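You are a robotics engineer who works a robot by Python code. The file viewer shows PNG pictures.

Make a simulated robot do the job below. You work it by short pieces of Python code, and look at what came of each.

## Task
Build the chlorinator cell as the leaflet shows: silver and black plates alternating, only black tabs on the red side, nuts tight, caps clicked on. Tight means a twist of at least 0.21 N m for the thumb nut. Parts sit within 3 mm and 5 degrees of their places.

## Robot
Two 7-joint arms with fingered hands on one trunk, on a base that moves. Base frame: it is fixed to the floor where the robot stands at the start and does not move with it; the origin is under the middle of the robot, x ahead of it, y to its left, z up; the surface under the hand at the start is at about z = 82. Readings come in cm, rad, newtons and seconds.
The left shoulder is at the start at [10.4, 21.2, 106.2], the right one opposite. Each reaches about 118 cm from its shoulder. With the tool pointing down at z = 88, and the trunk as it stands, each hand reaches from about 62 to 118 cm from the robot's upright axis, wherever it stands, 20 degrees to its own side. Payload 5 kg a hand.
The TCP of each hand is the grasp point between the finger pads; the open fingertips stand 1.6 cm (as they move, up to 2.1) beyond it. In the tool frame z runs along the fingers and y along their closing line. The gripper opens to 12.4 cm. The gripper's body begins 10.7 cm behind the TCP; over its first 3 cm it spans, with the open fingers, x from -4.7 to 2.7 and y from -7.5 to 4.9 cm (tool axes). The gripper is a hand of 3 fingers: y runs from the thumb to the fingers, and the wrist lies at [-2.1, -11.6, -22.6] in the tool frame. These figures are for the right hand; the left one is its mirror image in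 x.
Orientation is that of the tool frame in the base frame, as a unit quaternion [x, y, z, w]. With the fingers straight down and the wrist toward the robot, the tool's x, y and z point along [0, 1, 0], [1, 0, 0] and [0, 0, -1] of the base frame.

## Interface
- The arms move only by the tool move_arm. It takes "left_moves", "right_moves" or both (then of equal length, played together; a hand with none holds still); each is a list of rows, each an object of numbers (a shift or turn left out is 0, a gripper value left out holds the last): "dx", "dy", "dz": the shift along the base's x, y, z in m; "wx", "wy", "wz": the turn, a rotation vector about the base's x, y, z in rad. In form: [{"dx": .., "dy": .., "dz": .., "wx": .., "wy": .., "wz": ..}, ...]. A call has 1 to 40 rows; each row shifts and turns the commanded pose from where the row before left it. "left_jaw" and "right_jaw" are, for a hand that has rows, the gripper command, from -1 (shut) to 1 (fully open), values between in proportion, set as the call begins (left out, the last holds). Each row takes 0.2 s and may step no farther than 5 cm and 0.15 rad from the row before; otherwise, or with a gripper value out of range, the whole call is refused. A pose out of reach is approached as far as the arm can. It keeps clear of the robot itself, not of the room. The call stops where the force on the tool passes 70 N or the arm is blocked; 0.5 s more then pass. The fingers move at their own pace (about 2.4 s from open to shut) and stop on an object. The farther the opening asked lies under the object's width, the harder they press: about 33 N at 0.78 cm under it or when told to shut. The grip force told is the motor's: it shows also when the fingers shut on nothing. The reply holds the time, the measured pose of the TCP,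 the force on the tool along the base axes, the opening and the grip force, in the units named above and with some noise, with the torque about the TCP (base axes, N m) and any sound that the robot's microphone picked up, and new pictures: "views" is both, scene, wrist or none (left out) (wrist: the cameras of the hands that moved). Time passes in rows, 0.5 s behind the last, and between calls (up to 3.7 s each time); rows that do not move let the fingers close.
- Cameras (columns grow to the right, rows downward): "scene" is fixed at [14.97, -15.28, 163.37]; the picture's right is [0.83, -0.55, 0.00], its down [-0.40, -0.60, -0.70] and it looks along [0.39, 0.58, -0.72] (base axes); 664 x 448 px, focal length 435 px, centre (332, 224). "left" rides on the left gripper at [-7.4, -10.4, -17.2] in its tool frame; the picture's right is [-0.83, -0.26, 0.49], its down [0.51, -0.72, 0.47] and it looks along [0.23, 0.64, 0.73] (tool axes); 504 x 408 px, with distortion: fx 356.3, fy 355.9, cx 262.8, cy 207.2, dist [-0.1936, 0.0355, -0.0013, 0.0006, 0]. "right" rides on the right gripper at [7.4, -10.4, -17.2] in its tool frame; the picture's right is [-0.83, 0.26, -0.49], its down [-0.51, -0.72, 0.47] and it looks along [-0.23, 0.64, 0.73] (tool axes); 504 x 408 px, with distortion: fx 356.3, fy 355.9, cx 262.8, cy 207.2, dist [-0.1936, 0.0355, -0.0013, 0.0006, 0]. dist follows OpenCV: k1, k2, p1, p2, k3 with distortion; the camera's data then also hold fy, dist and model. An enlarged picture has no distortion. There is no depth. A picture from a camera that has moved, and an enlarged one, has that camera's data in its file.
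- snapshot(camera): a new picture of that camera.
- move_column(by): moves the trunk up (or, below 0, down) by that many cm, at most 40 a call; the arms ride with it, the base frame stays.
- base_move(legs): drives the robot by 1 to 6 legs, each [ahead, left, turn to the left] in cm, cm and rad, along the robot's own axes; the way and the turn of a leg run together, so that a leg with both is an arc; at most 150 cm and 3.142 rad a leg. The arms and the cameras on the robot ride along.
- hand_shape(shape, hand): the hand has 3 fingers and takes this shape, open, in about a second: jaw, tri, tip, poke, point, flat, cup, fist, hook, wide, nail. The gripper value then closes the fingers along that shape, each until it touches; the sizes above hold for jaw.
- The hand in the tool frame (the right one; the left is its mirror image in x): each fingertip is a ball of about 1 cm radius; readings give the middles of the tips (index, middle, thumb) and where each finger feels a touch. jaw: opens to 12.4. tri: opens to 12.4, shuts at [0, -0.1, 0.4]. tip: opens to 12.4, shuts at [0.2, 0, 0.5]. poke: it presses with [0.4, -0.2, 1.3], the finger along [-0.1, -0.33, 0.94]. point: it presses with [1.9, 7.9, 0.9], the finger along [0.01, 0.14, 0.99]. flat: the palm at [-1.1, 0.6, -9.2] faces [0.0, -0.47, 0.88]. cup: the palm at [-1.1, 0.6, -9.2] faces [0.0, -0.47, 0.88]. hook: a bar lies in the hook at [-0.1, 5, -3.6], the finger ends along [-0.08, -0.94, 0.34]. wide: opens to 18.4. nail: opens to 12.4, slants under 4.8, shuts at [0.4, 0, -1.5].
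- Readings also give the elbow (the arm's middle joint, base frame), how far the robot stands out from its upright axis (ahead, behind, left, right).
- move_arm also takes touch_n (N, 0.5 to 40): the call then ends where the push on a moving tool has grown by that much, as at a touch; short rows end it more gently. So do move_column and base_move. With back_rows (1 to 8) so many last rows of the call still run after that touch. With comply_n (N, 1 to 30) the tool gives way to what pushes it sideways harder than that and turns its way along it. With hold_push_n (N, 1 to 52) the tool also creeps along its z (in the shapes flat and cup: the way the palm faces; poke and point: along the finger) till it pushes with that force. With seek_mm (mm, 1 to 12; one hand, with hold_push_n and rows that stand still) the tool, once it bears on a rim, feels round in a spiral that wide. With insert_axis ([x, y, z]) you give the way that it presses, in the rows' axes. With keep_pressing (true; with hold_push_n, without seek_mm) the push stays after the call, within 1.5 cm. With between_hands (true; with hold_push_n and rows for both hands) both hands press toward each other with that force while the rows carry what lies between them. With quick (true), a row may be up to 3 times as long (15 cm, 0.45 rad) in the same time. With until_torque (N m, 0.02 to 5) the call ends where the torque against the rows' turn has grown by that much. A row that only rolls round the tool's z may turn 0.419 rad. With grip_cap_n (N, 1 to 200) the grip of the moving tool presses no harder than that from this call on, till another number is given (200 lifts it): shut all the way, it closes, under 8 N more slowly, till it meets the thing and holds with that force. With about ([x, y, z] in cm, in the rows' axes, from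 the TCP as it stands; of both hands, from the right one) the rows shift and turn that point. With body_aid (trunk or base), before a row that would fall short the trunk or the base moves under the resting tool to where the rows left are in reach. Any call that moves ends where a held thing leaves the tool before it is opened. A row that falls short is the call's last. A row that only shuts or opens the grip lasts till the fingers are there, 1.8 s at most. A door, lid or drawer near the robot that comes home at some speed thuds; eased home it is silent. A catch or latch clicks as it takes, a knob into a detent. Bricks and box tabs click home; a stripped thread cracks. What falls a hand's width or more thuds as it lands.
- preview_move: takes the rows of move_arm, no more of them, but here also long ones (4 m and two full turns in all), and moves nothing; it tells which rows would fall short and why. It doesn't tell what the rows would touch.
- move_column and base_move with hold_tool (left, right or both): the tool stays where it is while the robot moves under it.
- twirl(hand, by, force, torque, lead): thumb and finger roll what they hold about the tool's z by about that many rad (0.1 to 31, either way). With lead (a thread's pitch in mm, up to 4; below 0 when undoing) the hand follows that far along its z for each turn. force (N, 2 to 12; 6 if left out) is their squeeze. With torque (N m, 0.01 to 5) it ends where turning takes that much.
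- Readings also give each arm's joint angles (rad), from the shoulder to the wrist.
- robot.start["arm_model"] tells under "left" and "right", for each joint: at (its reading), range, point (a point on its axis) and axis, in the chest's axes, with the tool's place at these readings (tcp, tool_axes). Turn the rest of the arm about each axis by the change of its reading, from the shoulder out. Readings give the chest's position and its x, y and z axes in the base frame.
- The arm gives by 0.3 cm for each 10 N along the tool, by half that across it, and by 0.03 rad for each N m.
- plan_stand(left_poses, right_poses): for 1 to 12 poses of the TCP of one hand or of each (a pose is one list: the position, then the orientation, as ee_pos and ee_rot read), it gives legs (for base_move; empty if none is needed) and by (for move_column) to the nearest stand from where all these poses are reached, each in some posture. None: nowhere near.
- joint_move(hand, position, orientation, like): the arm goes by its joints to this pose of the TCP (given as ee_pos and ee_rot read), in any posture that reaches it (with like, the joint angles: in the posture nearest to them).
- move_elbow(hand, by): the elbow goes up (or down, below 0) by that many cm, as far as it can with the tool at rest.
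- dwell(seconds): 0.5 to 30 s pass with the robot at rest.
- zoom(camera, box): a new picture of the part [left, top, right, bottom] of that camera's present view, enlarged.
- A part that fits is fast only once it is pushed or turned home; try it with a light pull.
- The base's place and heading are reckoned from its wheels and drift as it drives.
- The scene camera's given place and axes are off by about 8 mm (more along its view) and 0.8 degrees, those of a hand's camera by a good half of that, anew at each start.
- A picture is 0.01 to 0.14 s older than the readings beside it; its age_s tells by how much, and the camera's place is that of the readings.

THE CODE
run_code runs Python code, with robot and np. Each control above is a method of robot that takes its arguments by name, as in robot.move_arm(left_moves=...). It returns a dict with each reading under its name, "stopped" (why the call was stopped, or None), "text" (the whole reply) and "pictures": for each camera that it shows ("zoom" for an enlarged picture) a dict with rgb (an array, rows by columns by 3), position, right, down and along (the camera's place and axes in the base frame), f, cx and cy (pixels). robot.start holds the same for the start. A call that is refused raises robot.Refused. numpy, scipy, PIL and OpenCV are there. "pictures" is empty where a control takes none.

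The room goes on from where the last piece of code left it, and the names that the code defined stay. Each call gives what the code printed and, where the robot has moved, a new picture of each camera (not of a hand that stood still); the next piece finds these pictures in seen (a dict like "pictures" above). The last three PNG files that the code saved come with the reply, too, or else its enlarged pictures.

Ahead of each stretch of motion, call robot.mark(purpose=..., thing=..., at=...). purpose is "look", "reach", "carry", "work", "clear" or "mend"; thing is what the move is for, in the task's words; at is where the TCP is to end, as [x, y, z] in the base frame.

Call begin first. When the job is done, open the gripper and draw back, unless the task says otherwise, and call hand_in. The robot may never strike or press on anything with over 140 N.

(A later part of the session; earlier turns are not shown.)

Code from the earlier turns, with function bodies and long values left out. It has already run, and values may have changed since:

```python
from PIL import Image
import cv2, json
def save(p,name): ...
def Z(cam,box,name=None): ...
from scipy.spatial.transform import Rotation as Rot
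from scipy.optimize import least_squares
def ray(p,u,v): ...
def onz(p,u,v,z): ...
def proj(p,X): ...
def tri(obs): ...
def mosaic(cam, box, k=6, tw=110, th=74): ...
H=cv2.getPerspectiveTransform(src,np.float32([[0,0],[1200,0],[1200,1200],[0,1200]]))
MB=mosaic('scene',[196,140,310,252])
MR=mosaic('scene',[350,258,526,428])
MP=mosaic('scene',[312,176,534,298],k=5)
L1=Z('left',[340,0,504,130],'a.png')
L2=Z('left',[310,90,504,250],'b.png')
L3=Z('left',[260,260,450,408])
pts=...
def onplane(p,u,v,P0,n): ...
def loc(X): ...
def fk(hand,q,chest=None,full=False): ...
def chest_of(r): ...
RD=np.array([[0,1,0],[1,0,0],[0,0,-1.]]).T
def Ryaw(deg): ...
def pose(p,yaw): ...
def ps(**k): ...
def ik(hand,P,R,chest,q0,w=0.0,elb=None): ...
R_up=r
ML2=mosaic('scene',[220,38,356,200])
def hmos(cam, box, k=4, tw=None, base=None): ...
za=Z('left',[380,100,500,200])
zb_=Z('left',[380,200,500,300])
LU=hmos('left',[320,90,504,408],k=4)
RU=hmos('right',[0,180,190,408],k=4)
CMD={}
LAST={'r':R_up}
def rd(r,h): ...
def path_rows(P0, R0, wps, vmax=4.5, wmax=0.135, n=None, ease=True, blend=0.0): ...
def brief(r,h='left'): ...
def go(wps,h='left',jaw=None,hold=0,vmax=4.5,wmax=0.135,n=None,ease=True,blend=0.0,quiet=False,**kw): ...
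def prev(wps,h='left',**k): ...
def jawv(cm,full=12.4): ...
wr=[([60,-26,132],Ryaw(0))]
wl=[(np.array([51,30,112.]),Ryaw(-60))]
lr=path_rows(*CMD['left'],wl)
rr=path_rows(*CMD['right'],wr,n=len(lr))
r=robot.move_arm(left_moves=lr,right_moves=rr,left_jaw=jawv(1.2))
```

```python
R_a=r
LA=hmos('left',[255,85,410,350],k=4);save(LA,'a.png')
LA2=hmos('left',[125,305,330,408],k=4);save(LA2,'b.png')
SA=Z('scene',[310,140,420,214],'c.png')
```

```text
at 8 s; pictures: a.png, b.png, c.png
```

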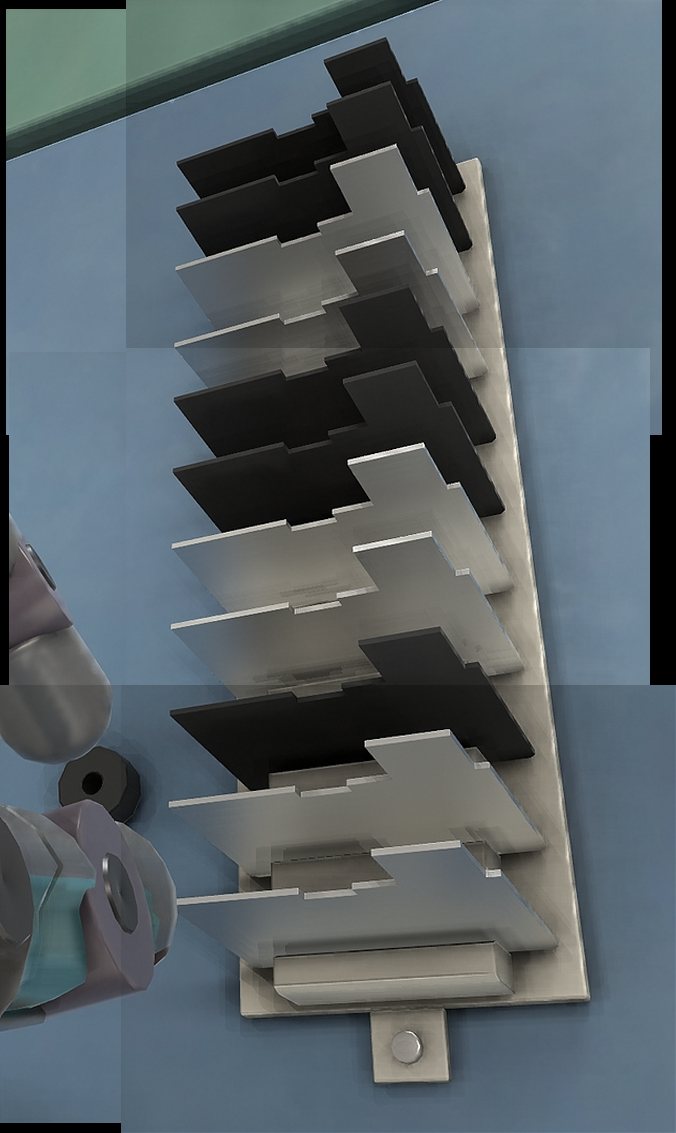

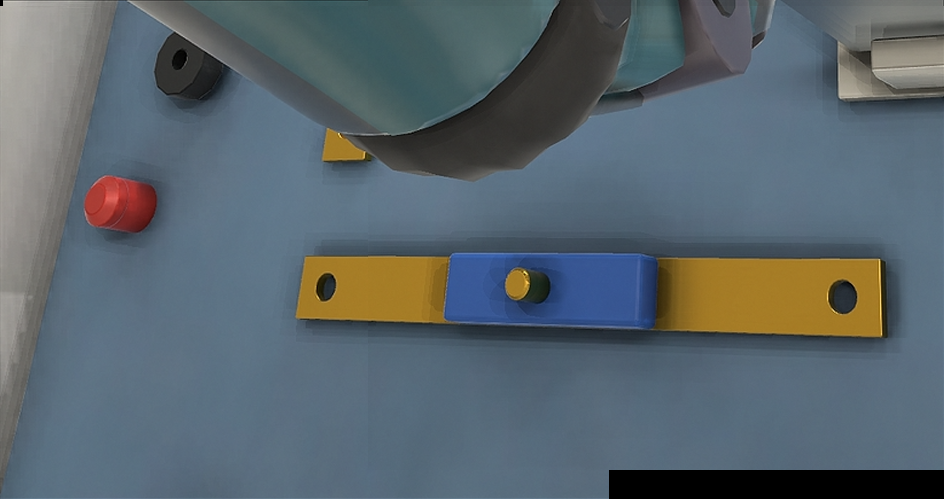

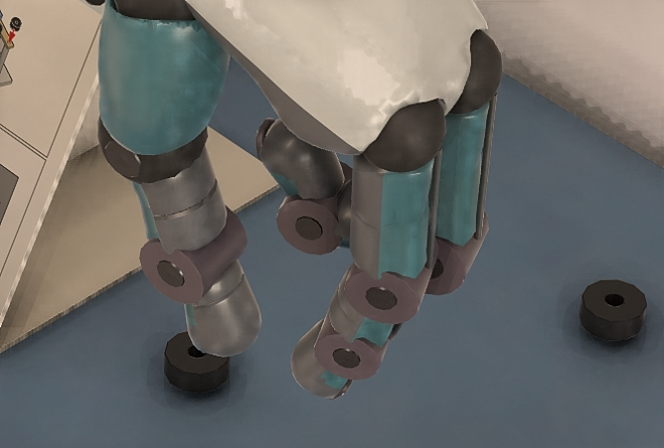

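```python
OBS=[]  # (name, pic, cam, shot, u, v)
def add(pic,cam,shot,d):
    for k,(u,v) in d.items(): OBS.append((k,pic,cam,shot,u,v))
for k,o in pts.items():
    for p,u,v in o:
        cam='scene' if any(p is x for x in (MP,MB)) else ('left' if any(p is x for x in (L1,L2,L3)) else 'right')
        OBS.append((k,p,cam,cam+'0' if cam!='scene' else 'scene',u,v))
add(LU,'left','lu',dict(rh_r=(852,91.5),rh_l=(513,343.5),bh_far=(425,411),bh_near=(741,679.5),rstud=(678,189),bstud=(563,509),nutC=(440.5,215),nutB=(220.5,454.5),nutA=(245,771),rcap=(333,251),bcap=(654,890),base_fr=(369,1007),base_nr=(621,1358),post_fr=(339,1075),post_nr=(453,1245)))
add(RU,'right','ru',dict(nutB=(154,99.5),rcap=(532,98),nutC=(630.5,190.5),bh_far=(335,294),rh_l=(476,339.5),rh_r=(920.5,489.5),rstud=(719,400),bstud=(179,504),nutD=(504.5,751),rk_screw=(48,1019),rk_fl=(190,850),p0f=(223,862),p1f=(324,884),p3f=(514,926),p4f=(604,945)))
add(LA2,'left','la',dict(nutC=(179,59),rcap=(98,202),bh_far=(326,287),bh_near=(843,297),bstud=(517,285)))
add(LA,'left','la',dict(nutD=(92,783),rk_screw=(406,1047),rk_nl=(588,998),rk_fl=(240,1014),rk_nr=(477,159)))
add(MR,'scene','scene',dict(rk_nl=(27,277),rk_nr=(818,992)))
pl={0:([(460,843),(372,851),None],[(99,138),(148,102),(279,37)]),1:([(448,732),(365,742),(169,803)],[(164,194),(214,156),(343,87)]),
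2:([(440,628),(360,642),(170,712)],[(232,249),(281,212),(409,138)]),3:([(430,534),(353,548),(171,626)],[(303,311),(353,271),(480,192)]),
4:([(423,445),(348,461),(172,546)],[(378,373),(427,333),(552,248)]),5:([(415,362),(343,380),(173,470)],[(454,437),(503,396),(626,305)]),
6:([(408,286),(339,305),(174,400)],[None,(583,461),(703,366)]),7:([(403,233),(335,251),(175,345)],[(596,558),(644,511),(768,415)]),
8:([(396,146),(331,165),(176,268)],[(707,652),(754,601),(868,493)]),9:([(391,82),(327,102),(177,208)],[None,None,(954,561)]),10:([(386,39),(324,60),(177,161)],[None,(913,733),(1027,617)])}
for i,(a_,b_) in pl.items():
    for s,ua,ub in zip('abf',a_,b_):
        if ua: add(LA,'left','la',{f'p{i}{s}':ua})
        if ub: add(MR,'scene','scene',{f'p{i}{s}':ub})
add(LA,'left','la',dict(p0bot=(557,945),p1bot=(545,848),p2bot=(535,755),p5bot=(504,513),p6bot=(496,439),p9bot=(471,247),p10bot=(465,190)))
add(MR,'scene','scene',dict(p0bot=(71,292),p1bot=(133,346),p2bot=(196,404),p5bot=(400,585),p6bot=(472,650),p9bot=(708,860),p10bot=(792,936)))
CAL={'scene':np.zeros(6),'left':np.zeros(6),'right':np.zeros(6)};SHOT={};PT={}
def corr(p,cam,c=None,s=None):
    c=CAL[cam] if c is None else c
    Rm=np.array([p['right'],p['down'],p['along']],float).T
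    U,_,Vt=np.linalg.svd(Rm);Rm=U@Vt
    pos=np.array(p['position'])+Rm@c[:3];Rn=Rm@Rot.from_rotvec(c[3:]).as_matrix()
    if s is not None: pos=pos+s[:3];Rn=Rot.from_rotvec(s[3:]).as_matrix()@Rn
    q=dict(p);q.update(position=pos,right=Rn[:,0],down=Rn[:,1],along=Rn[:,2]);return q
EXTRA=[]
def BA(verbose=True):
    cnt={}
    for o in OBS: cnt.setdefault(o[0],set()).add(o[3])
    names=[k for k in cnt if len(cnt[k])>=2];ob=[o for o in OBS if o[0] in names]
    shots=sorted({o[3] for o in ob if o[2]!='scene'});cams=['scene','left','right']
    X0=[tri([(corr(o[1],o[2]),o[4],o[5]) for o in ob if o[0]==k])[0] for k in names]
    x0=np.concatenate([CAL[c] for c in cams]+[SHOT.get(s,np.zeros(6)) for s in shots]+X0)
    groups={}
    for o in ob: groups.setdefault(id(o[1]),[]).append(o)
    ns=18+6*len(shots);ni={k:i for i,k in enumerate(names)}
    def f(x):
        X=x[ns:].reshape(-1,3);e=[]
        for g in groups.values():
            o=g[0];c=x[6*cams.index(o[2]):][:6];s=x[18+6*shots.index(o[3]):][:6] if o[2]!='scene' else None
            e.append(((proj(corr(o[1],o[2],c,s),X[[ni[a[0]] for a in g]])-np.array([[a[4],a[5]] for a in g]))/1.0).ravel())
        e.append(x[:6]/np.array([.6,.6,1.2,.012,.012,.012]));e.append(x[6:18]/np.tile([.35,.35,.5,.007,.007,.007],2))
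        e.append(x[18:ns]/np.tile([.06,.06,.06,.002,.002,.002],len(shots)))
        D={k:X[i] for k,i in ni.items()}
        for fn in EXTRA: e.append(np.atleast_1d(fn(D)))
        return np.concatenate(e)
    s=least_squares(f,x0,loss='soft_l1',f_scale=1.5,x_scale='jac');x=s.x
    for i,c in enumerate(cams): CAL[c]=x[6*i:6*i+6]
    for i,sh in enumerate(shots): SHOT[sh]=x[18+6*i:][:6]
    for k,i in ni.items(): PT[k]=x[ns+3*i:][:3]
    sd=np.sqrt(np.diag(np.linalg.inv(s.jac.T@s.jac)))
    flat=[a for g in groups.values() for a in g];res=s.fun[:2*len(flat)].reshape(-1,2)
    print('rms',np.sqrt((res**2).mean()))
    for a,e in zip(flat,res):
        if np.linalg.norm(e)>3: print('  big',a[0],a[3],e)
    for i,c in enumerate(cams): print(c,CAL[c][:3],CAL[c][3:].round(4)*1000,'sd',sd[6*i:6*i+3],sd[6*i+3:6*i+6]*1000)
    if verbose:
        for sh in shots: print(sh,SHOT[sh][:3],SHOT[sh][3:]*1000)
        for k,i in ni.items(): print(k,PT[k],sd[ns+3*i:][:3].round(2))
EXTRA.append(lambda D:np.array([D['bh_near'][2]-D['bh_far'][2],D['bh_near'][2]-D['rh_l'][2],D['bh_near'][2]-D['rh_r'][2],D['rk_nl'][2]-D['rk_nr'][2],D['base_nr'][2]-D['base_fr'][2],D['nutA'][2]-D['nutC'][2],D['nutA'][2]-D['nutD'][2],D['nutA'][2]-D['nutB'][2]])/0.03)
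BA()
```

```text
rms 0.48754266226120935
scene [ 0.029 -0.612  0.052] [-4.   2.5  3.4] sd [0.296 0.323 0.326] [2.049 3.297 3.355]
left [-0.08   0.79   0.525] [-3.2 -0.4  6.6] sd [0.19  0.223 0.314] [2.75  2.931 3.39 ]
right [ 0.012 -0.051 -0.647] [-4.3 -2.  -1.4] sd [0.247 0.246 0.343] [4.207 3.843 3.631]
la [ 0.016 -0.002 -0.02 ] [-0.228 -1.506 -0.516]
left0 [-0.028  0.009  0.004] [-0.274  0.485  0.476]
lu [ 0.012 -0.011  0.006] [-0.401  0.715 -0.164]
right0 [-0.001 -0.023  0.007] [-0.911 -0.338 -0.157]
ru [-0.002  0.025 -0.001] [0.866 0.731 0.149]
bh_near [59.549 34.531 82.426] [0.19 0.2  0.47]
bh_far [80.503 37.514 82.43 ] [0.25 0.27 0.47]
rh_l [81.461 31.747 82.424] [0.26 0.27 0.47]
rh_r [84.537 10.831 82.425] [0.29 0.31 0.47]
rstud [82.963 21.301 85.038] [0.27 0.28 0.47]
bstud [70.021 36.047 84.985] [0.22 0.23 0.46]
nutA [66.219 55.742 83.702] [0.22 0.23 0.47]
nutB [84.083 47.909 83.699] [0.27 0.29 0.47]
nutC [90.792 30.165 83.708] [0.29 0.31 0.47]
nutD [66.948 21.052 83.698] [0.22 0.23 0.47]
bcap [52.426 43.346 84.402] [0.18 0.18 0.47]
rcap [92.233 36.194 84.364] [0.31 0.31 0.48]
post_nr [42.145 57.233 94.291] [0.17 0.16 0.44]
post_fr [48.768 57.947 94.277] [0.19 0.18 0.44]
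base_nr [38.038 54.564 82.774] [0.16 0.16 0.47]
base_fr [53.649 56.247 82.781] [0.2  0.19 0.47]
rk_screw [54.769 29.006 82.523] [0.18 0.19 0.47]
rk_fl [60.424 28.565 82.565] [0.2  0.2  0.47]
p0f [60.096 26.621 89.491] [0.19 0.2  0.45]
p1f [60.524 23.575 89.517] [0.2  0.2  0.45]
p3f [61.391 17.483 89.56 ] [0.21 0.21 0.45]
p4f [61.847 14.431 89.533] [0.21 0.22 0.45]
rk_nl [49.402 27.031 82.456] [0.17 0.17 0.46]
rk_nr [54.252 -6.706 82.448] [0.25 0.25 0.46]
p0a [50.632 25.234 92.069] [0.17 0.17 0.44]
p0b [52.966 25.53  92.036] [0.17 0.18 0.44]
p1a [51.099 22.198 92.047] [0.17 0.18 0.44]
p1b [53.412 22.479 92.054] [0.18 0.18 0.44]
p2a [51.483 19.169 92.187] [0.18 0.18 0.44]
p2b [53.814 19.454 92.072] [0.18 0.19 0.44]
p2f [60.924 20.561 89.576] [0.2  0.21 0.45]
p3a [51.971 16.11  92.067] [0.18 0.19 0.44]
p3b [54.293 16.375 92.057] [0.19 0.2  0.44]
p4a [52.407 13.037 92.078] [0.19 0.2  0.44]
p4b [54.736 13.295 92.022] [0.2  0.2  0.44]
p5a [52.835  9.997 92.128] [0.2  0.2  0.44]
p5b [55.165 10.249 92.037] [0.21 0.21 0.44]
p5f [62.284 11.372 89.571] [0.22 0.23 0.45]
p6b [55.611  7.206 92.03 ] [0.21 0.22 0.44]
p6f [62.747  8.315 89.501] [0.23 0.24 0.45]
p7a [53.644  4.649 92.014] [0.22 0.22 0.44]
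p7b [55.931  4.939 92.079] [0.22 0.22 0.44]
p7f [63.093  5.846 89.554] [0.24 0.24 0.45]
p8a [54.202  0.71  91.996] [0.23 0.23 0.44]
p8b [56.472  1.037 92.105] [0.23 0.23 0.44]
p8f [63.616  2.151 89.567] [0.25 0.25 0.45]
p9f [64.033 -0.911 89.568] [0.25 0.26 0.45]
p10b [57.266 -4.279 92.038] [0.25 0.25 0.44]
p10f [64.382 -3.389 89.622] [0.26 0.27 0.45]
p0bot [50.295 25.557 82.602] [0.17 0.17 0.46]
p1bot [50.778 22.528 82.518] [0.18 0.18 0.46]
p2bot [51.195 19.426 82.473] [0.18 0.19 0.46]
p5bot [52.6   10.235 82.388] [0.2  0.21 0.46]
p6bot [52.979  7.14  82.505] [0.21 0.21 0.46]
p9bot [54.349 -2.076 82.512] [0.24 0.24 0.46]
p10bot [54.765 -5.136 82.506] [0.25 0.25 0.46]
at 8 s; pictures: none, as the robot has not moved
```

```python
def draw(P,cam,pts3=None,circles=None,lines=None,name='a.png',shot=None,crop=None,up=1,raw=False):
    q=P if raw else corr(P,cam,s=SHOT.get(shot))
    im=np.ascontiguousarray(P['rgb'].copy());off=np.zeros(2)
    if crop: im=np.ascontiguousarray(im[crop[1]:crop[3],crop[0]:crop[2]]);off=np.array(crop[:2])
    if up!=1: im=cv2.resize(im,None,fx=up,fy=up,interpolation=cv2.INTER_CUBIC)
    def pp(X): return ((proj(q,X)-off+0.5)*up-0.5)
    def I(a): return tuple(int(round(v*16)) for v in a)
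    for X in (pts3 if pts3 is not None else []): cv2.circle(im,I(pp(X)[0]),32,(255,0,255),-1,cv2.LINE_AA,4)
    for X,rad in circles or []:
        d=np.array(X)-q['position'];d/=np.linalg.norm(d);u=np.cross(d,[0,0,1.]);u/=np.linalg.norm(u);v=np.cross(d,u)
        c=np.array([X+rad*(np.cos(t)*u+np.sin(t)*v) for t in np.linspace(0,6.283,40)])
        cv2.polylines(im,[(pp(c)*16).astype(np.int32)],True,(0,255,0),1,cv2.LINE_AA,4)
    for L in lines or []:
        col=(255,255,0)
        if isinstance(L,tuple): L,col=L
        cv2.polylines(im,[(pp(np.array(L))*16).astype(np.int32)],False,col,1,cv2.LINE_AA,4)
    if name: Image.fromarray(im).save(name)
    return im
def tips(r,h='left'):
    p,R=rd(r,h);return np.array(r[h+'_fingertips'])@R.T+p
LF=hmos('left',[200,200,326,350],k=4)
T_=tips(R_a)
draw(LF,'left',T_,[(t,1.0) for t in T_],name='a.png',shot='la')
draw(SA,'scene',T_,[(t,1.0) for t in T_],name='b.png')
draw(LF,'left',T_,[(t,1.0) for t in T_],name='c.png',raw=True)
```

```text
at 8 s; pictures: a.png, b.png, c.png
```

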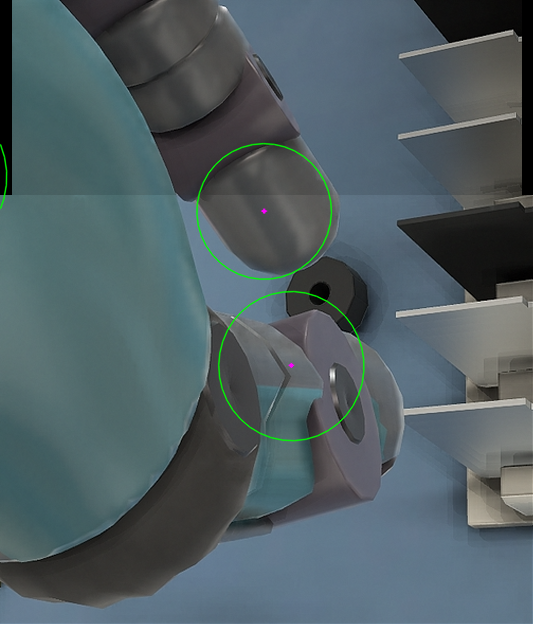

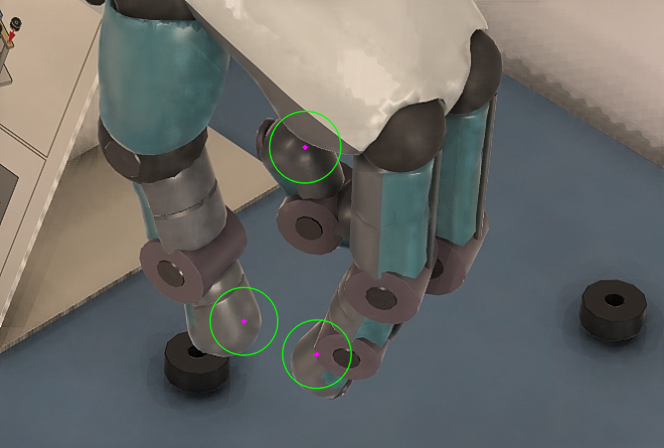

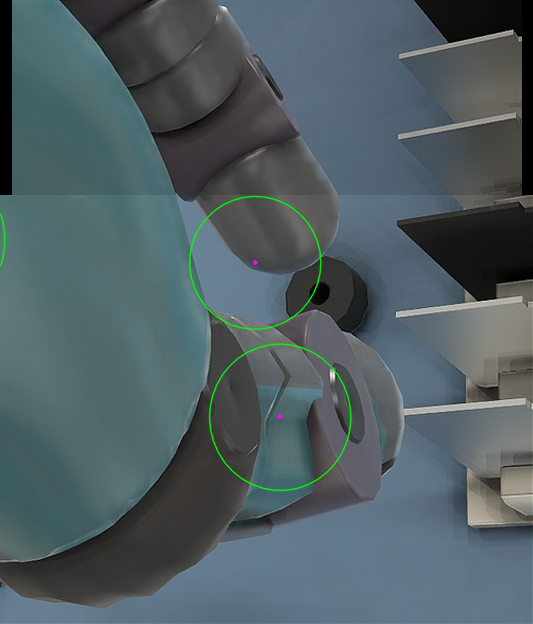

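```python
tab=(PT['p2a']+PT['p2b'])/2
Rg=Ryaw(-78)
Pg=tab-Rg@np.array([-0.2,-0.2,0]);Pg[2]=96.5
r=go([(Pg+[0,0,4],Rg),(Pg,Rg)],jaw=jawv(0.9),blend=3)
print(r['left_fingertips'])
ps_=[]
for i in range(4):
    r2=robot.dwell(seconds=0.5);p,R=rd(r2,'left');print(p,Rot.from_matrix(R@RD.T).as_euler('xyz',degrees=True),r2['left_joint angles'],r2['t'])
R_b=r2
LB=hmos('left',[215,110,440,408],k=4);save(LB,'a.png')
SB=Z('scene',[345,215,455,289],'b.png')
```

```text
left t 9.6 pos [52.84 19.26 96.56] rpy [  0.01   0.11 -77.94] cmd [52.886 19.158 96.5  ] F [-0.2, -0.5, -0.1] T [0.01, 0.02, 0.04] open 1.09 gf 0.0 stopped None
   >> left joints allow a turn about the tool's z of: [2.967, -1.745]
[[-0.3, 1.51, 0.47], [1.26, -0.43, -5.71], [0.0, -1.57, 0.34]]
[52.86 19.26 96.52] [  0.012   0.114 -77.826] [0.761, 0.904, -0.44, 2.152, 1.428, -1.395, -0.55] 10.1
[52.85 19.26 96.52] [  0.012   0.114 -77.826] [0.761, 0.904, -0.44, 2.152, 1.428, -1.395, -0.55] 10.6
[52.85 19.26 96.52] [  0.012   0.114 -77.826] [0.761, 0.904, -0.44, 2.152, 1.428, -1.395, -0.55] 11.1
[52.85 19.26 96.52] [  0.012   0.114 -77.826] [0.761, 0.906, -0.44, 2.152, 1.428, -1.395, -0.55] 11.6
at 12 s; pictures: scene, left, a.png, b.png
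```

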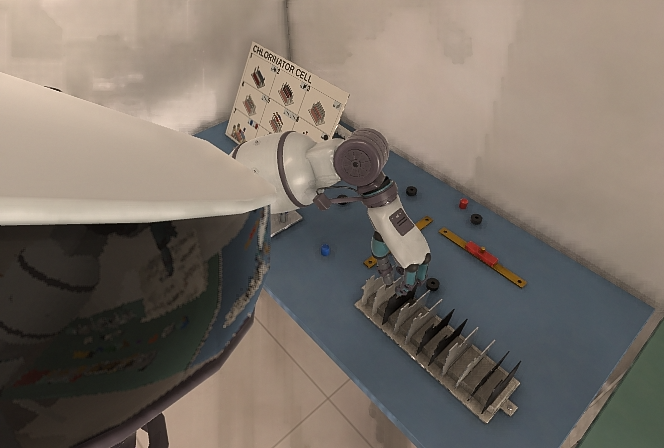

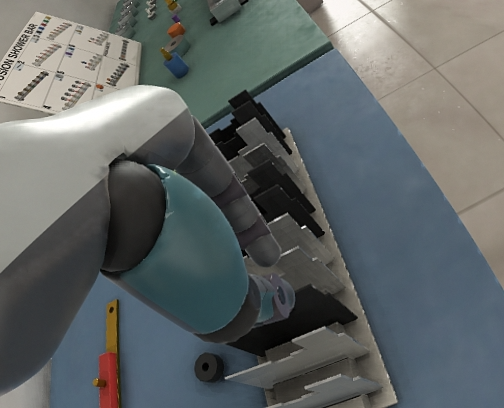

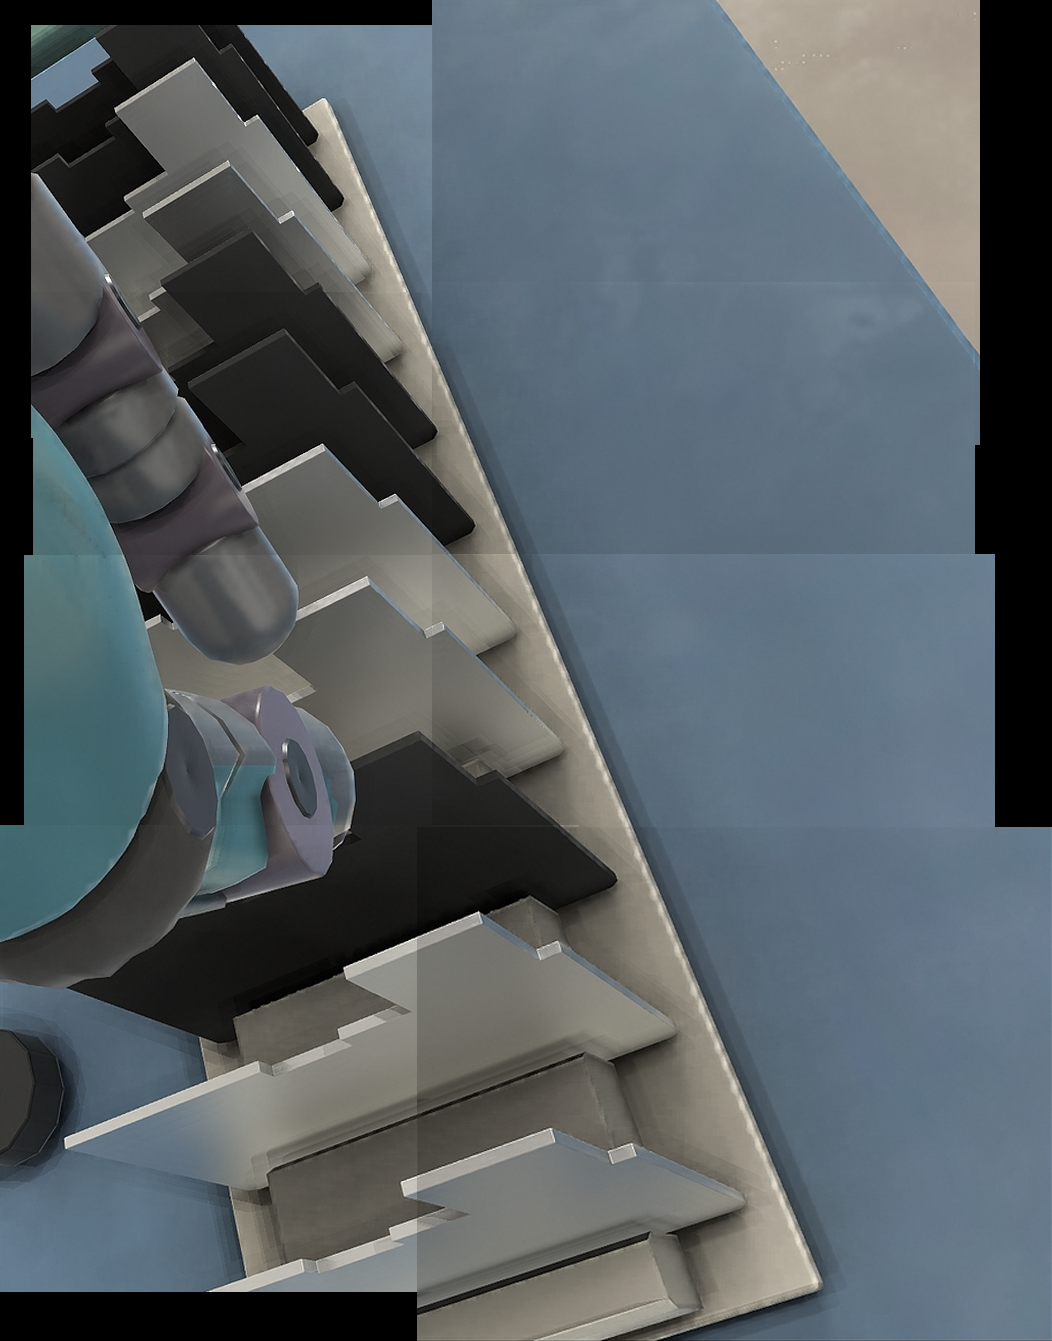

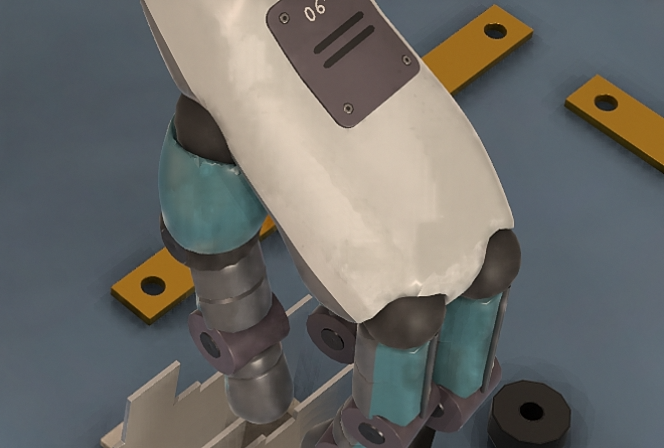

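```python
add(LB,'left','lb',dict(p0a=(552,1134),p0b=(402,1187),p1a=(479,917),p1b=(345,971),p1f=(66,1143),p2a=(418,734),p3a=(367,580),p4a=(322,448),p5a=(284,332),p5b=(189,385),p6a=(252,233),p6b=(161,281),p7a=(228,163),p7b=(143,214),p8a=(194,61),p8b=(116,109),rk_nl=(820,1285),rk_nr=(324,99)))
add(SB,'scene','scene',dict(bh_near=(153,286),bh_far=(494.5,30.5),rh_l=(605.5,102.5),nutD=(532,411)))
BA(False);print({k:(v[:3].round(3),(v[3:]*1000).round(1)) for k,v in SHOT.items()})
for k in ['p2a','p2b','p2f','p1a','p1b','p1f','rk_nl','bh_near','post_nr']: print(k,PT[k])
T_=tips(R_b)
draw(LB,'left',T_,[(t,1.0) for t in T_],name='a.png',shot='lb',crop=(0,450,650,1000))
SB2=Z('scene',[350,250,460,324])
draw(SB2,'scene',T_,[(t,1.0) for t in T_],name='b.png')
```

```text
rms 0.5011791551045286
scene [ 0.152 -0.509  0.088] [-3.3  1.9  3.7] sd [0.271 0.301 0.3  ] [1.834 3.243 3.3  ]
left [-0.155  0.779  0.65 ] [-4.1 -0.8  7.2] sd [0.183 0.216 0.299] [2.627 2.757 3.32 ]
right [ 0.011 -0.126 -0.483] [-4.4 -3.  -1.3] sd [0.241 0.247 0.32 ] [4.116 3.8   3.626]
{'la': (array([ 0.006,  0.034, -0.05 ]), array([ 0.6, -0.3, -0.1])), 'left0': (array([-0.027,  0.008, -0.007]), array([-0.4,  0.6,  0.4])), 'lu': (array([ 0.015, -0.013,  0.011]), array([-0.7,  0.4, -0.3])), 'right0': (array([-0.002, -0.02 ,  0.002]), array([-0.8, -0.1, -0.1])), 'ru': (array([0.001, 0.023, 0.004]), array([0.8, 0.5, 0.1])), 'lb': (array([ 0.002, -0.033,  0.033]), array([-0.9, -1.3, -0.2]))}
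p2a [51.61  19.195 91.989]
p2b [53.941 19.482 91.871]
p2f [61.067 20.598 89.363]
p1a [51.216 22.218 91.863]
p1b [53.541 22.52  91.844]
p1f [60.676 23.644 89.267]
rk_nl [49.508 27.066 82.233]
bh_near [59.683 34.615 82.2  ]
post_nr [42.254 57.363 94.094]
at 12 s; pictures: a.png, b.png
```

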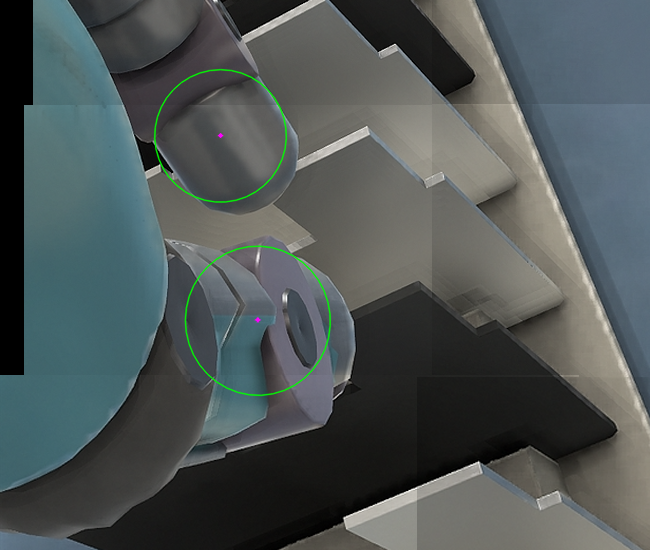

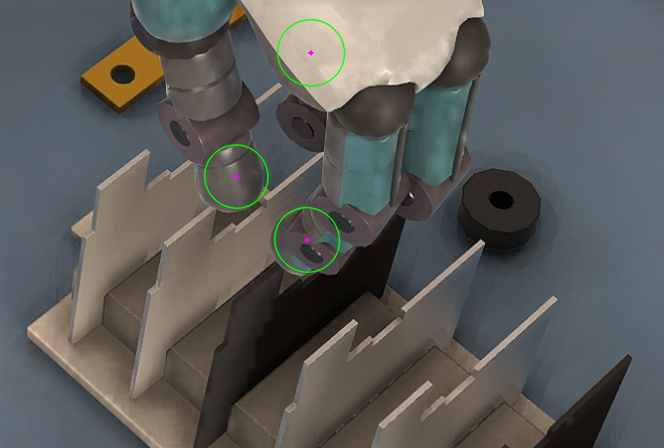

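```python
TI=T_[0].copy()
add(LB,'left','lb',dict(tipI=(234,596)));add(SB2,'scene','scene',dict(tipI=(303,243)))
EXTRA.append(lambda D:(D['tipI']-TI)/0.08)
BA(False)
for k in ['p2a','p2b','p2f','p1a','p1b','p1f','rk_nl','bh_near','post_nr','tipI']: print(k,PT[k])
print(TI)
```

```text
rms 0.503917317010106
scene [ 0.182 -0.678 -0.16 ] [-3.3  2.3  4.1] sd [0.222 0.179 0.206] [1.818 2.621 2.191]
left [-0.33   0.606  0.482] [-3.9  0.   7.5] sd [0.096 0.092 0.112] [2.295 1.938 2.488]
right [ 0.184 -0.221 -0.664] [-4.1 -2.3 -0.9] sd [0.181 0.215 0.152] [3.558 3.525 3.151]
p2a [51.644 19.131 92.255]
p2b [53.976 19.418 92.135]
p2f [61.106 20.531 89.625]
p1a [51.252 22.156 92.127]
p1b [53.579 22.457 92.109]
p1f [60.717 23.579 89.531]
rk_nl [49.541 27.011 82.493]
bh_near [59.73  34.559 82.455]
post_nr [42.313 57.345 94.338]
tipI [52.848 17.744 96.031]
[52.875 17.722 96.047]
at 12 s; pictures: none, as the robot has not moved
```

```python
tab=(PT['p2a']+PT['p2b'])/2
PINCH=np.array([-0.15,0,0.42])
Pg=tab-Rg@np.array([-0.15,0,0]);Pg[2]=91.6
CMD['left']=list(rd(LAST['r'],'left')) if False else CMD['left']
r=go([(Pg+[0,-0.05,0],Rg)],touch_n=3,vmax=1.5)
print(r['left_fingertips'])
if not r['stopped']:
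    r=robot.move_arm(left_moves=[dict(dx=0.)]*2,left_jaw=-1);LAST['r']=r;brief(r);print(r['left_fingertips'])
R_c=r
LC=hmos('left',[190,225,400,408],k=4);save(LC,'a.png')
SC=Z('scene',[350,260,460,334],'b.png')
```

```text
left t 14.1 pos [52.95 19.29 91.75] rpy [  0.01   0.11 -77.83] cmd [52.957 19.255 91.6  ] F [-0.1, -1.3, 0.2] T [-0.03, -0.01, -0.03] open 1.09 gf 0.1 stopped None
   >> left joints allow a turn about the tool's z of: [2.967, -1.92]
[[-0.3, 1.51, 0.47], [1.26, -0.43, -5.71], [0.0, -1.57, 0.34]]
left t 15.8 pos [52.94 19.24 91.72] rpy [  0.11  -0.01 -77.83] cmd [52.957 19.255 91.6  ] F [0.7, 0.4, -0.1] T [-0.08, -0.01, 0.07] open 0.01 gf 33.2 stopped None
   >> left_touch: [[-0.22, -0.04, 0.53], -, [-0.1, -0.16, 0.22]]
   >> left joints allow a turn about the tool's z of: [2.967, -1.92]
[[-0.42, 0.62, 0.5], [1.34, -0.47, -6.19], [0.04, -0.94, 0.32]]
at 16 s; pictures: scene, left, a.png, b.png
```

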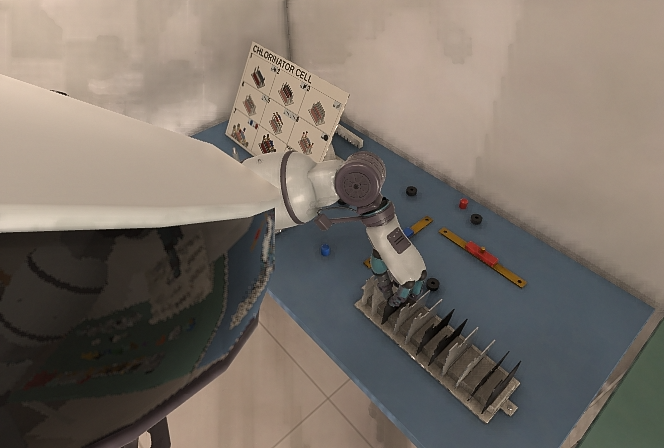

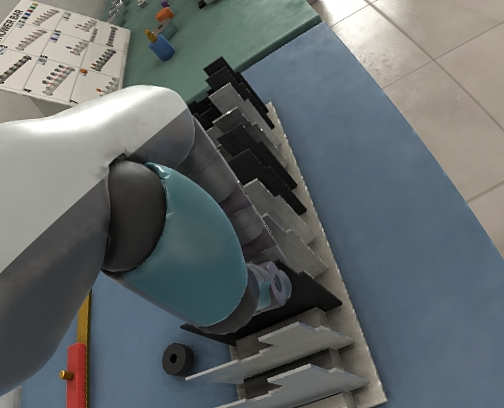

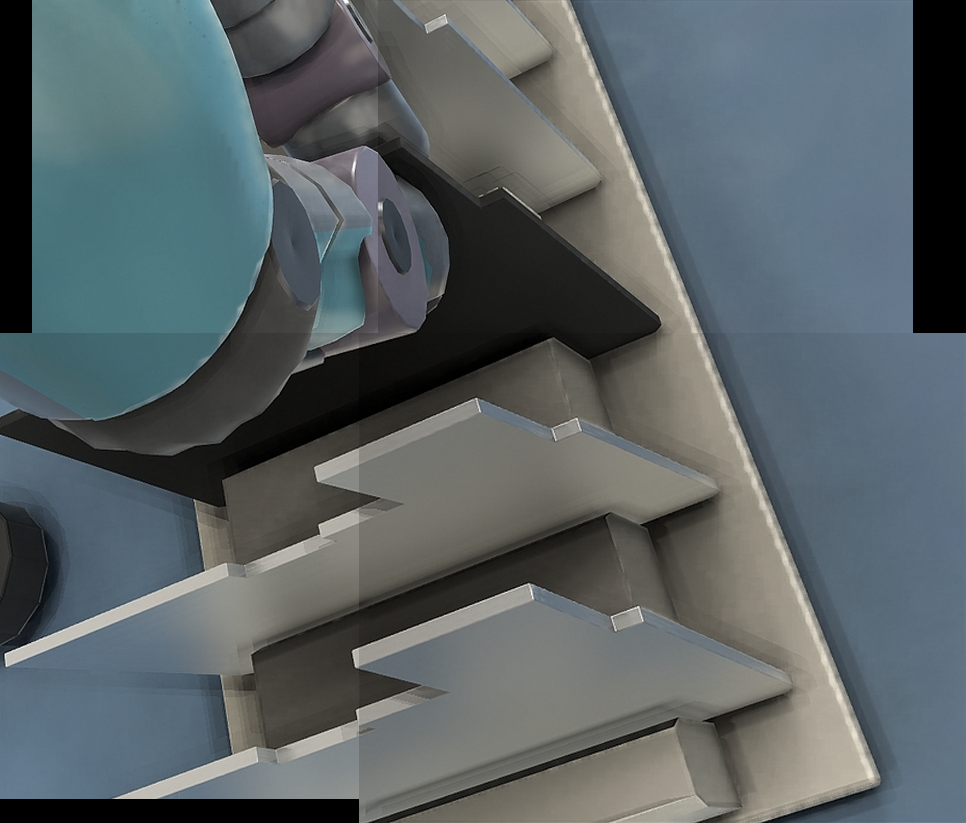

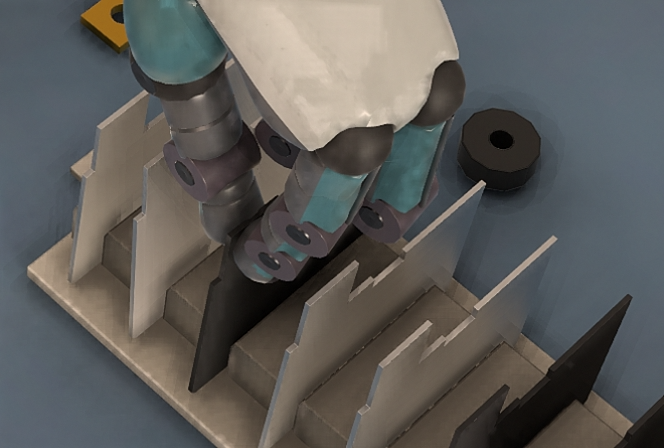

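```python
robot.mark(purpose='carry',thing='first black plate',at=[41.3,61.3,93])
r=go([(CMD['left'][0]+[0,0,12],Rg)],vmax=1.5,hold=2);print(r['left_fingertips'])
R_d=r
LD=hmos('left',[160,225,400,408],k=4);save(LD,'a.png')
SD=Z('scene',[360,215,470,289],'b.png')
```

```text
left t 18.6 pos [ 52.88  19.19 103.81] rpy [  0.01   0.11 -77.83] cmd [ 52.957  19.255 103.6  ] F [0.5, -0.2, -0.9] T [0.02, 0.01, -0.01] open 0.01 gf 33.1 stopped None
   >> left_touch: [[-0.34, -0.02, 0.45], -, [-0.1, -0.19, 0.26]]
   >> left joints allow a turn about the tool's z of: [2.967, -2.793]
[[-0.42, 0.62, 0.5], [1.32, -0.38, -7.1], [0.03, -0.83, 0.13]]
at 19 s; pictures: scene, left, a.png, b.png
```

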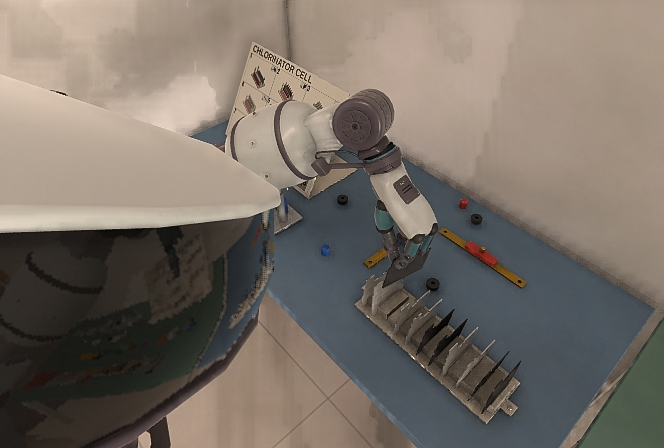

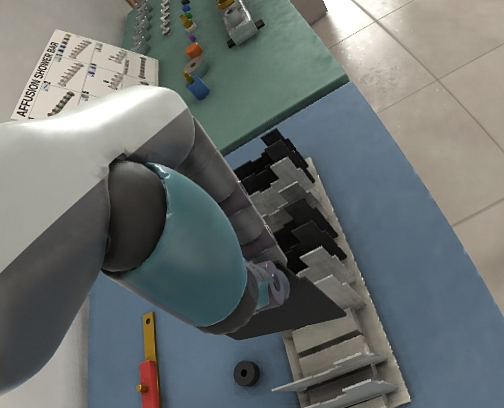

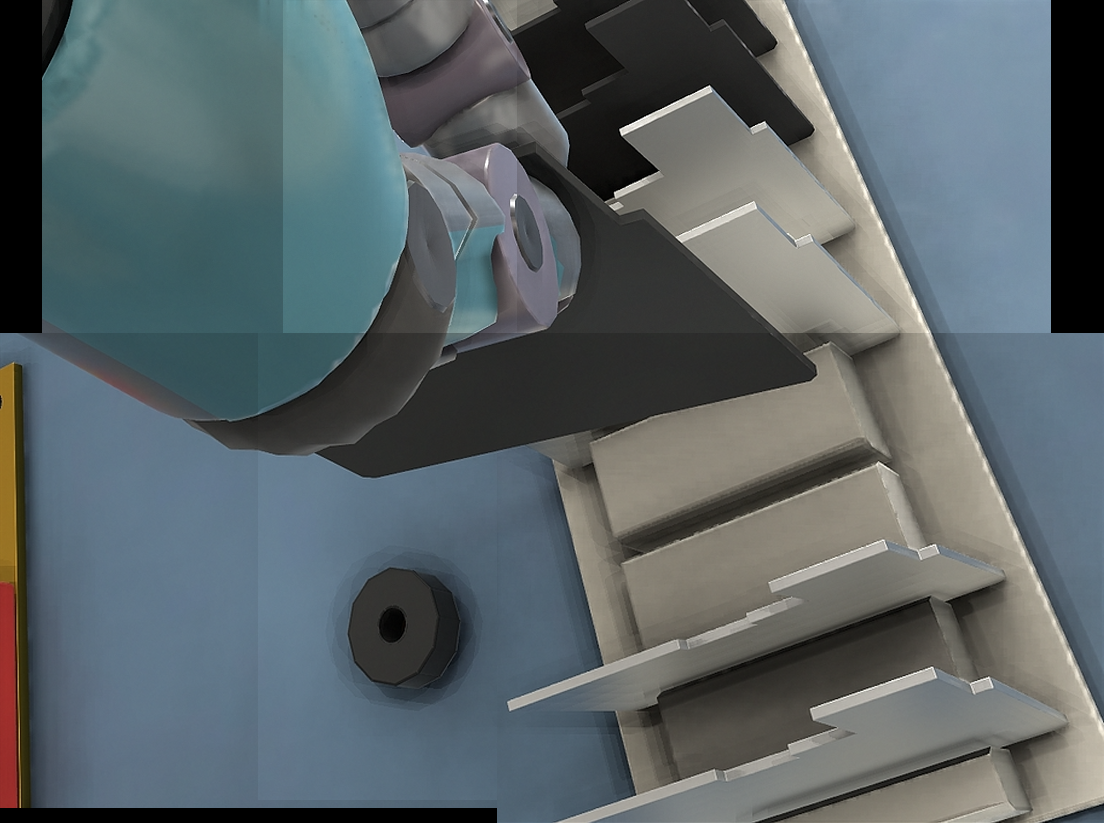

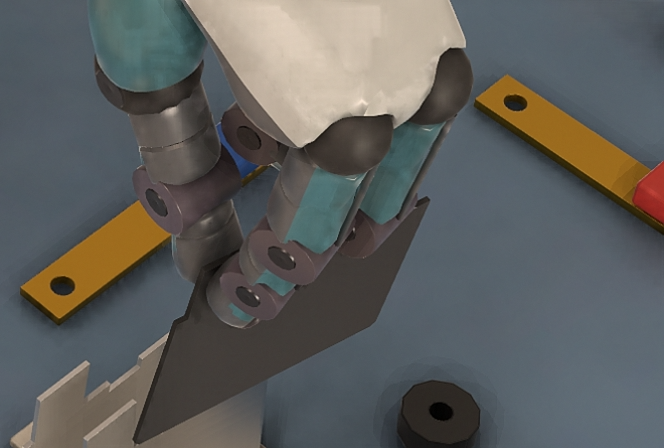

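```python
# plate frame: x from tab side to far side (0 at the middle), y normal (+y = base +y in the rack = thumb side), z up from the bottom
def pv(name,s):
    W,Hs,Ht,t,ta,tb,ch,nw=s
    k,f=name.split('_');y={'F':t/2,'B':-t/2,'M':0}[f]
    x,z={'ta':(-W/2+ta,Ht),'tb':(-W/2+tb,Ht),'sn':(-W/2,Hs),'tan':(-W/2+ta,Hs),'sf':(W/2,Hs),'nf':(nw,Hs),'nn':(-nw,Hs),'bn1':(-W/2,ch),'bn2':(-W/2+ch,0),'bf1':(W/2,ch),'bf2':(W/2-ch,0)}[k]
    return np.array([x,y,z])
cLC=corr(LC,'left');cLD=corr(LD,'left');cLB=corr(LB,'left');cSD=corr(SD,'scene');cSC=corr(SC,'scene');cLA=corr(LA,'left')
o1=[(cLC,dict(ta_B=(477,398),ta_F=(478,411),tb_B=(314,467),tb_F=(317,480),sn_B=(577,419),sn_F=(579,431),tan_B=(552,429),tan_F=(555,441),sf_B=(4,655),sf_F=(6,667),nf_B=(226,563),nf_F=(229,576),bn1_F=(718,489))),
(cLD,dict(ta_B=(883,540),ta_F=(886,552),tb_B=(768,580),tb_F=(771,593),sf_B=(508,701),sf_F=(510,711),sn_B=(934,545),sn_F=(937,555),bn1_F=(1004,577),nf_B=(680,639))),
(cLB,dict(ta_M=(479,917),tb_M=(345,971),sf_M=(66,1143),sn_B=(559,941),sn_F=(561,952),bn1_F=(677,1032))),
(cLA,dict(ta_M=(448,732),tb_M=(365,742),sf_M=(169,803))),
(corr(MR,'scene'),dict(ta_M=(164,194),tb_M=(214,156),sf_M=(343,87),bn1_M=(131,343)))]
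o2=[(cLD,dict(bn1_F=(816,373),bn2_F=(812,380),bf1_F=(359,475),bf2_F=(374,477),sn_F=(638,220),sn_B=(644,210),ta_F=(533,153),ta_B=(536,143))),
(cSD,dict(bn1_B=(135,440),bf2_B=(372,324),bf1_B=(377,319),sf_B=(430,200),sn_B=(175,322),ta_B=(204,267)))]
def f(x):
    s=x[:8];e=[]
    for o,y in ((o1,x[8:14]),(o2,x[14:20])):
        R=Rot.from_rotvec(y[3:]).as_matrix()
        for c,d in o: e.append((proj(c,[R@pv(k,s)+y[:3] for k in d])-np.array(list(d.values()))).ravel())
    return np.concatenate(e)
s=least_squares(f,[10,7,9.6,.2,.55,2.9,.25,.8,55.8,23,82.5,0,0,.146,55.8,20,94.5,0,0,.146],loss='soft_l1')
print(s.x[:8],s.x[8:14],s.x[14:],np.sqrt((s.fun**2).mean()));print(s.fun.round(1))
PS=s.x[:8].copy();Rp=Rot.from_rotvec(s.x[17:20]).as_matrix();Pp=s.x[14:17]
print('plate euler',Rot.from_matrix(Rp).as_euler('xyz',degrees=True))
pt,Rt=rd(R_d,'left');print('in tool',Rt.T@(Pp-pt),Rt.T@Rp);print('tips in plate',(tips(R_d)-Pp)@Rp)
```

```text
[10.158  6.911  9.431  0.17   0.378  2.835  0.232  0.881] [56.023 23.191 82.033 -0.048  0.006  0.139] [55.908 20.438 94.708  0.115  0.05  -0.043] 13.974551828874384
[ -1.   -1.9   1.9  -1.9   0.7  -2.1   0.6  -2.2  -2.2  -1.7  -0.1  -1.7  -1.   -1.8  -0.1  -1.9   8.6  -5.9   7.7  -6.4   0.6  -2.1  -0.3  -3.4
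  -0.3  -0.1  -1.5   1.5  -0.9  -1.2  -3.2   4.8  -3.1   1.   -0.8   1.5  -0.9  -0.1  -1.    1.9  -0.4   0.6   1.6   2.9  -6.7   2.8  13.3  63.6
   7.2  65.1   1.1  41.4   5.2  45.    7.1  44.5  -6.2   2.5   0.1  39.6  -4.1  40.5  -4.3  29.4 -12.6  -8.3 -12.5  -9.5  -6.   -5.4   2.3   6.5
   3.7  -0.4   0.5  -0.4  -0.7   0.4  -0.1  -0.4   6.3   0.7  -0.5   0.3   0.9   0.4  -2.4  -0.4  -0.7  -0.5  -0.8   0.7   1.3  -0.9   3.8  -1.2
   1.9  -0.2   0.7   1.5]
plate euler [ 6.526  3.026 -2.28 ]
in tool [ 3.221 -0.563  9.104] [[ 0.967  0.254  0.023]
 [ 0.249 -0.961  0.121]
 [ 0.053 -0.112 -0.992]]
tips in plate [[-3.678 -1.101  8.599]
 [-2.644  1.149 16.06 ]
 [-3.624  0.447  8.801]]
at 19 s; pictures: none, as the robot has not moved
```

```python
def f(x):
    s=x[:8];e=[]
    for o,y in ((o1[:2],x[8:14]),(o2,x[14:20]),(o1[2:],x[20:26])):
        R=Rot.from_rotvec(y[3:]).as_matrix()
        for c,d in o: e.append((proj(c,[R@pv(k,s)+y[:3] for k in d])-np.array(list(d.values()))).ravel())
    return np.concatenate(e)
s=least_squares(f,[10,7,9.6,.2,.55,2.9,.25,.8,55.8,23,82.5,0,0,.146,55.8,20,94.5,0,0,.146,55.8,23,82.5,0,0,.146],loss='soft_l1')
print(s.x[:8],s.x[8:14],s.x[14:20],s.x[20:],np.sqrt((s.fun**2).mean()));print(s.fun.round(1))
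PS=s.x[:8].copy();Rp=Rot.from_rotvec(s.x[17:20]).as_matrix();Pp=s.x[14:17]
print('plate euler',Rot.from_matrix(Rp).as_euler('xyz',degrees=True))
pt,Rt=rd(R_d,'left');print('in tool',Rt.T@(Pp-pt),Rt.T@Rp);print('tips in plate',(tips(R_d)-Pp)@Rp)
```

```text
[10.056  6.917  9.482  0.17   0.386  2.782  0.209  0.819] [55.976 23.252 82.312 -0.055 -0.006  0.145] [55.905 20.434 94.724  0.112  0.043 -0.041] [55.721 23.261 82.557  0.048  0.007  0.138] 2.1392371674617805
[-2.3 -0.8  0.7 -0.6  0.1 -0.8  0.1 -0.7 -2.4 -0.7 -0.2 -0.6 -2.1 -0.4 -1.1 -0.4  3.2 -0.9  2.4 -1.3  0.8 -0.1  0.  -1.3 -3.5  0.1  0.6  4.   1.3
  1.3  0.3  7.2  0.6  3.5 -0.3  5.7 -0.3  4.2  0.7  3.6  1.4  2.4 -0.   3.5 -3.1  5.1  2.1  0.2 -0.5 -0.5  0.6  0.  -0.3 -0.9  6.9  1.3  0.   1.
  0.4 -0.  -2.9 -0.8  0.5 -0.1 -1.3 -0.   0.  -0.9  1.2 -1.8  1.7 -0.1  0.4  0.7  0.  -1.5 -2.6  0.2 -4.  -0.4 -1.   0.5  0.5 -0.4  0.7 -0.2  2.4
  3.8 -0.2  5.2 -0.8  5.6 -0.3  1.3 -0.9  0.4  0.7 -0.1 -3.4  1.5]
plate euler [ 6.368  2.605 -2.192]
in tool [ 3.218 -0.56   9.088] [[ 0.968  0.251  0.016]
 [ 0.248 -0.962  0.117]
 [ 0.045 -0.109 -0.993]]
tips in plate [[-3.616 -1.115  8.606]
 [-2.523  1.112 16.065]
 [-3.556  0.433  8.812]]
at 19 s; pictures: none, as the robot has not moved
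```

```python
INH=[Rt.T@(Pp-pt),Rt.T@Rp]
CELL=dict(c=np.array([44.49,68.22,82.8]),yaw=np.radians(6.15))
def Rz(a): return Rot.from_rotvec([0,0,a]).as_matrix()
def cellpt(x,y,z): return CELL['c']+Rz(CELL['yaw'])@np.array([x,y,z],float)
def tool_for(Pobj,Robj,inh=None):
    inh=inh or INH
    R=Robj@inh[1].T;return Pobj-R@inh[0],R
w=tool_for(cellpt(0,-6.1,14.0),Rz(CELL['yaw']));print(w[0],Rot.from_matrix(w[1]@RD.T).as_euler('xyz',degrees=True))
mid=(np.array([50,35,106.5]),w[1])
prev([mid,w])
r=go([mid,w],blend=5,hold=2);print(r['left_fingertips'])
R_e=r
LE=hmos('left',[170,200,470,408],k=4);save(LE,'a.png')
```

```text
[ 41.816  61.436 105.837] [  0.949  -6.7   -69.393]
every row is in reach
left fingertips at the last pose, as now bent (base frame): [[41.7, 60.7, 105.5], [42.5, 63.1, 113.0], [41.5, 62.3, 105.6]]
left t 21.5 pos [ 41.95  61.34 105.84] rpy [  0.87  -6.8  -69.5 ] cmd [ 41.816  61.436 105.837] F [-0.5, -0.4, 0.0] T [0.0, 0.02, 0.0] open 0.01 gf 32.9 stopped None
   >> left_touch: [[-0.29, -0.01, 0.4], -, [-0.2, -0.17, 0.31]]
   >> left joints allow a turn about the tool's z of: [1.396, -3.316]
[[-0.42, 0.62, 0.5], [1.29, -0.27, -7.2], [0.03, -0.83, 0.13]]
at 22 s; pictures: scene, left, a.png
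```

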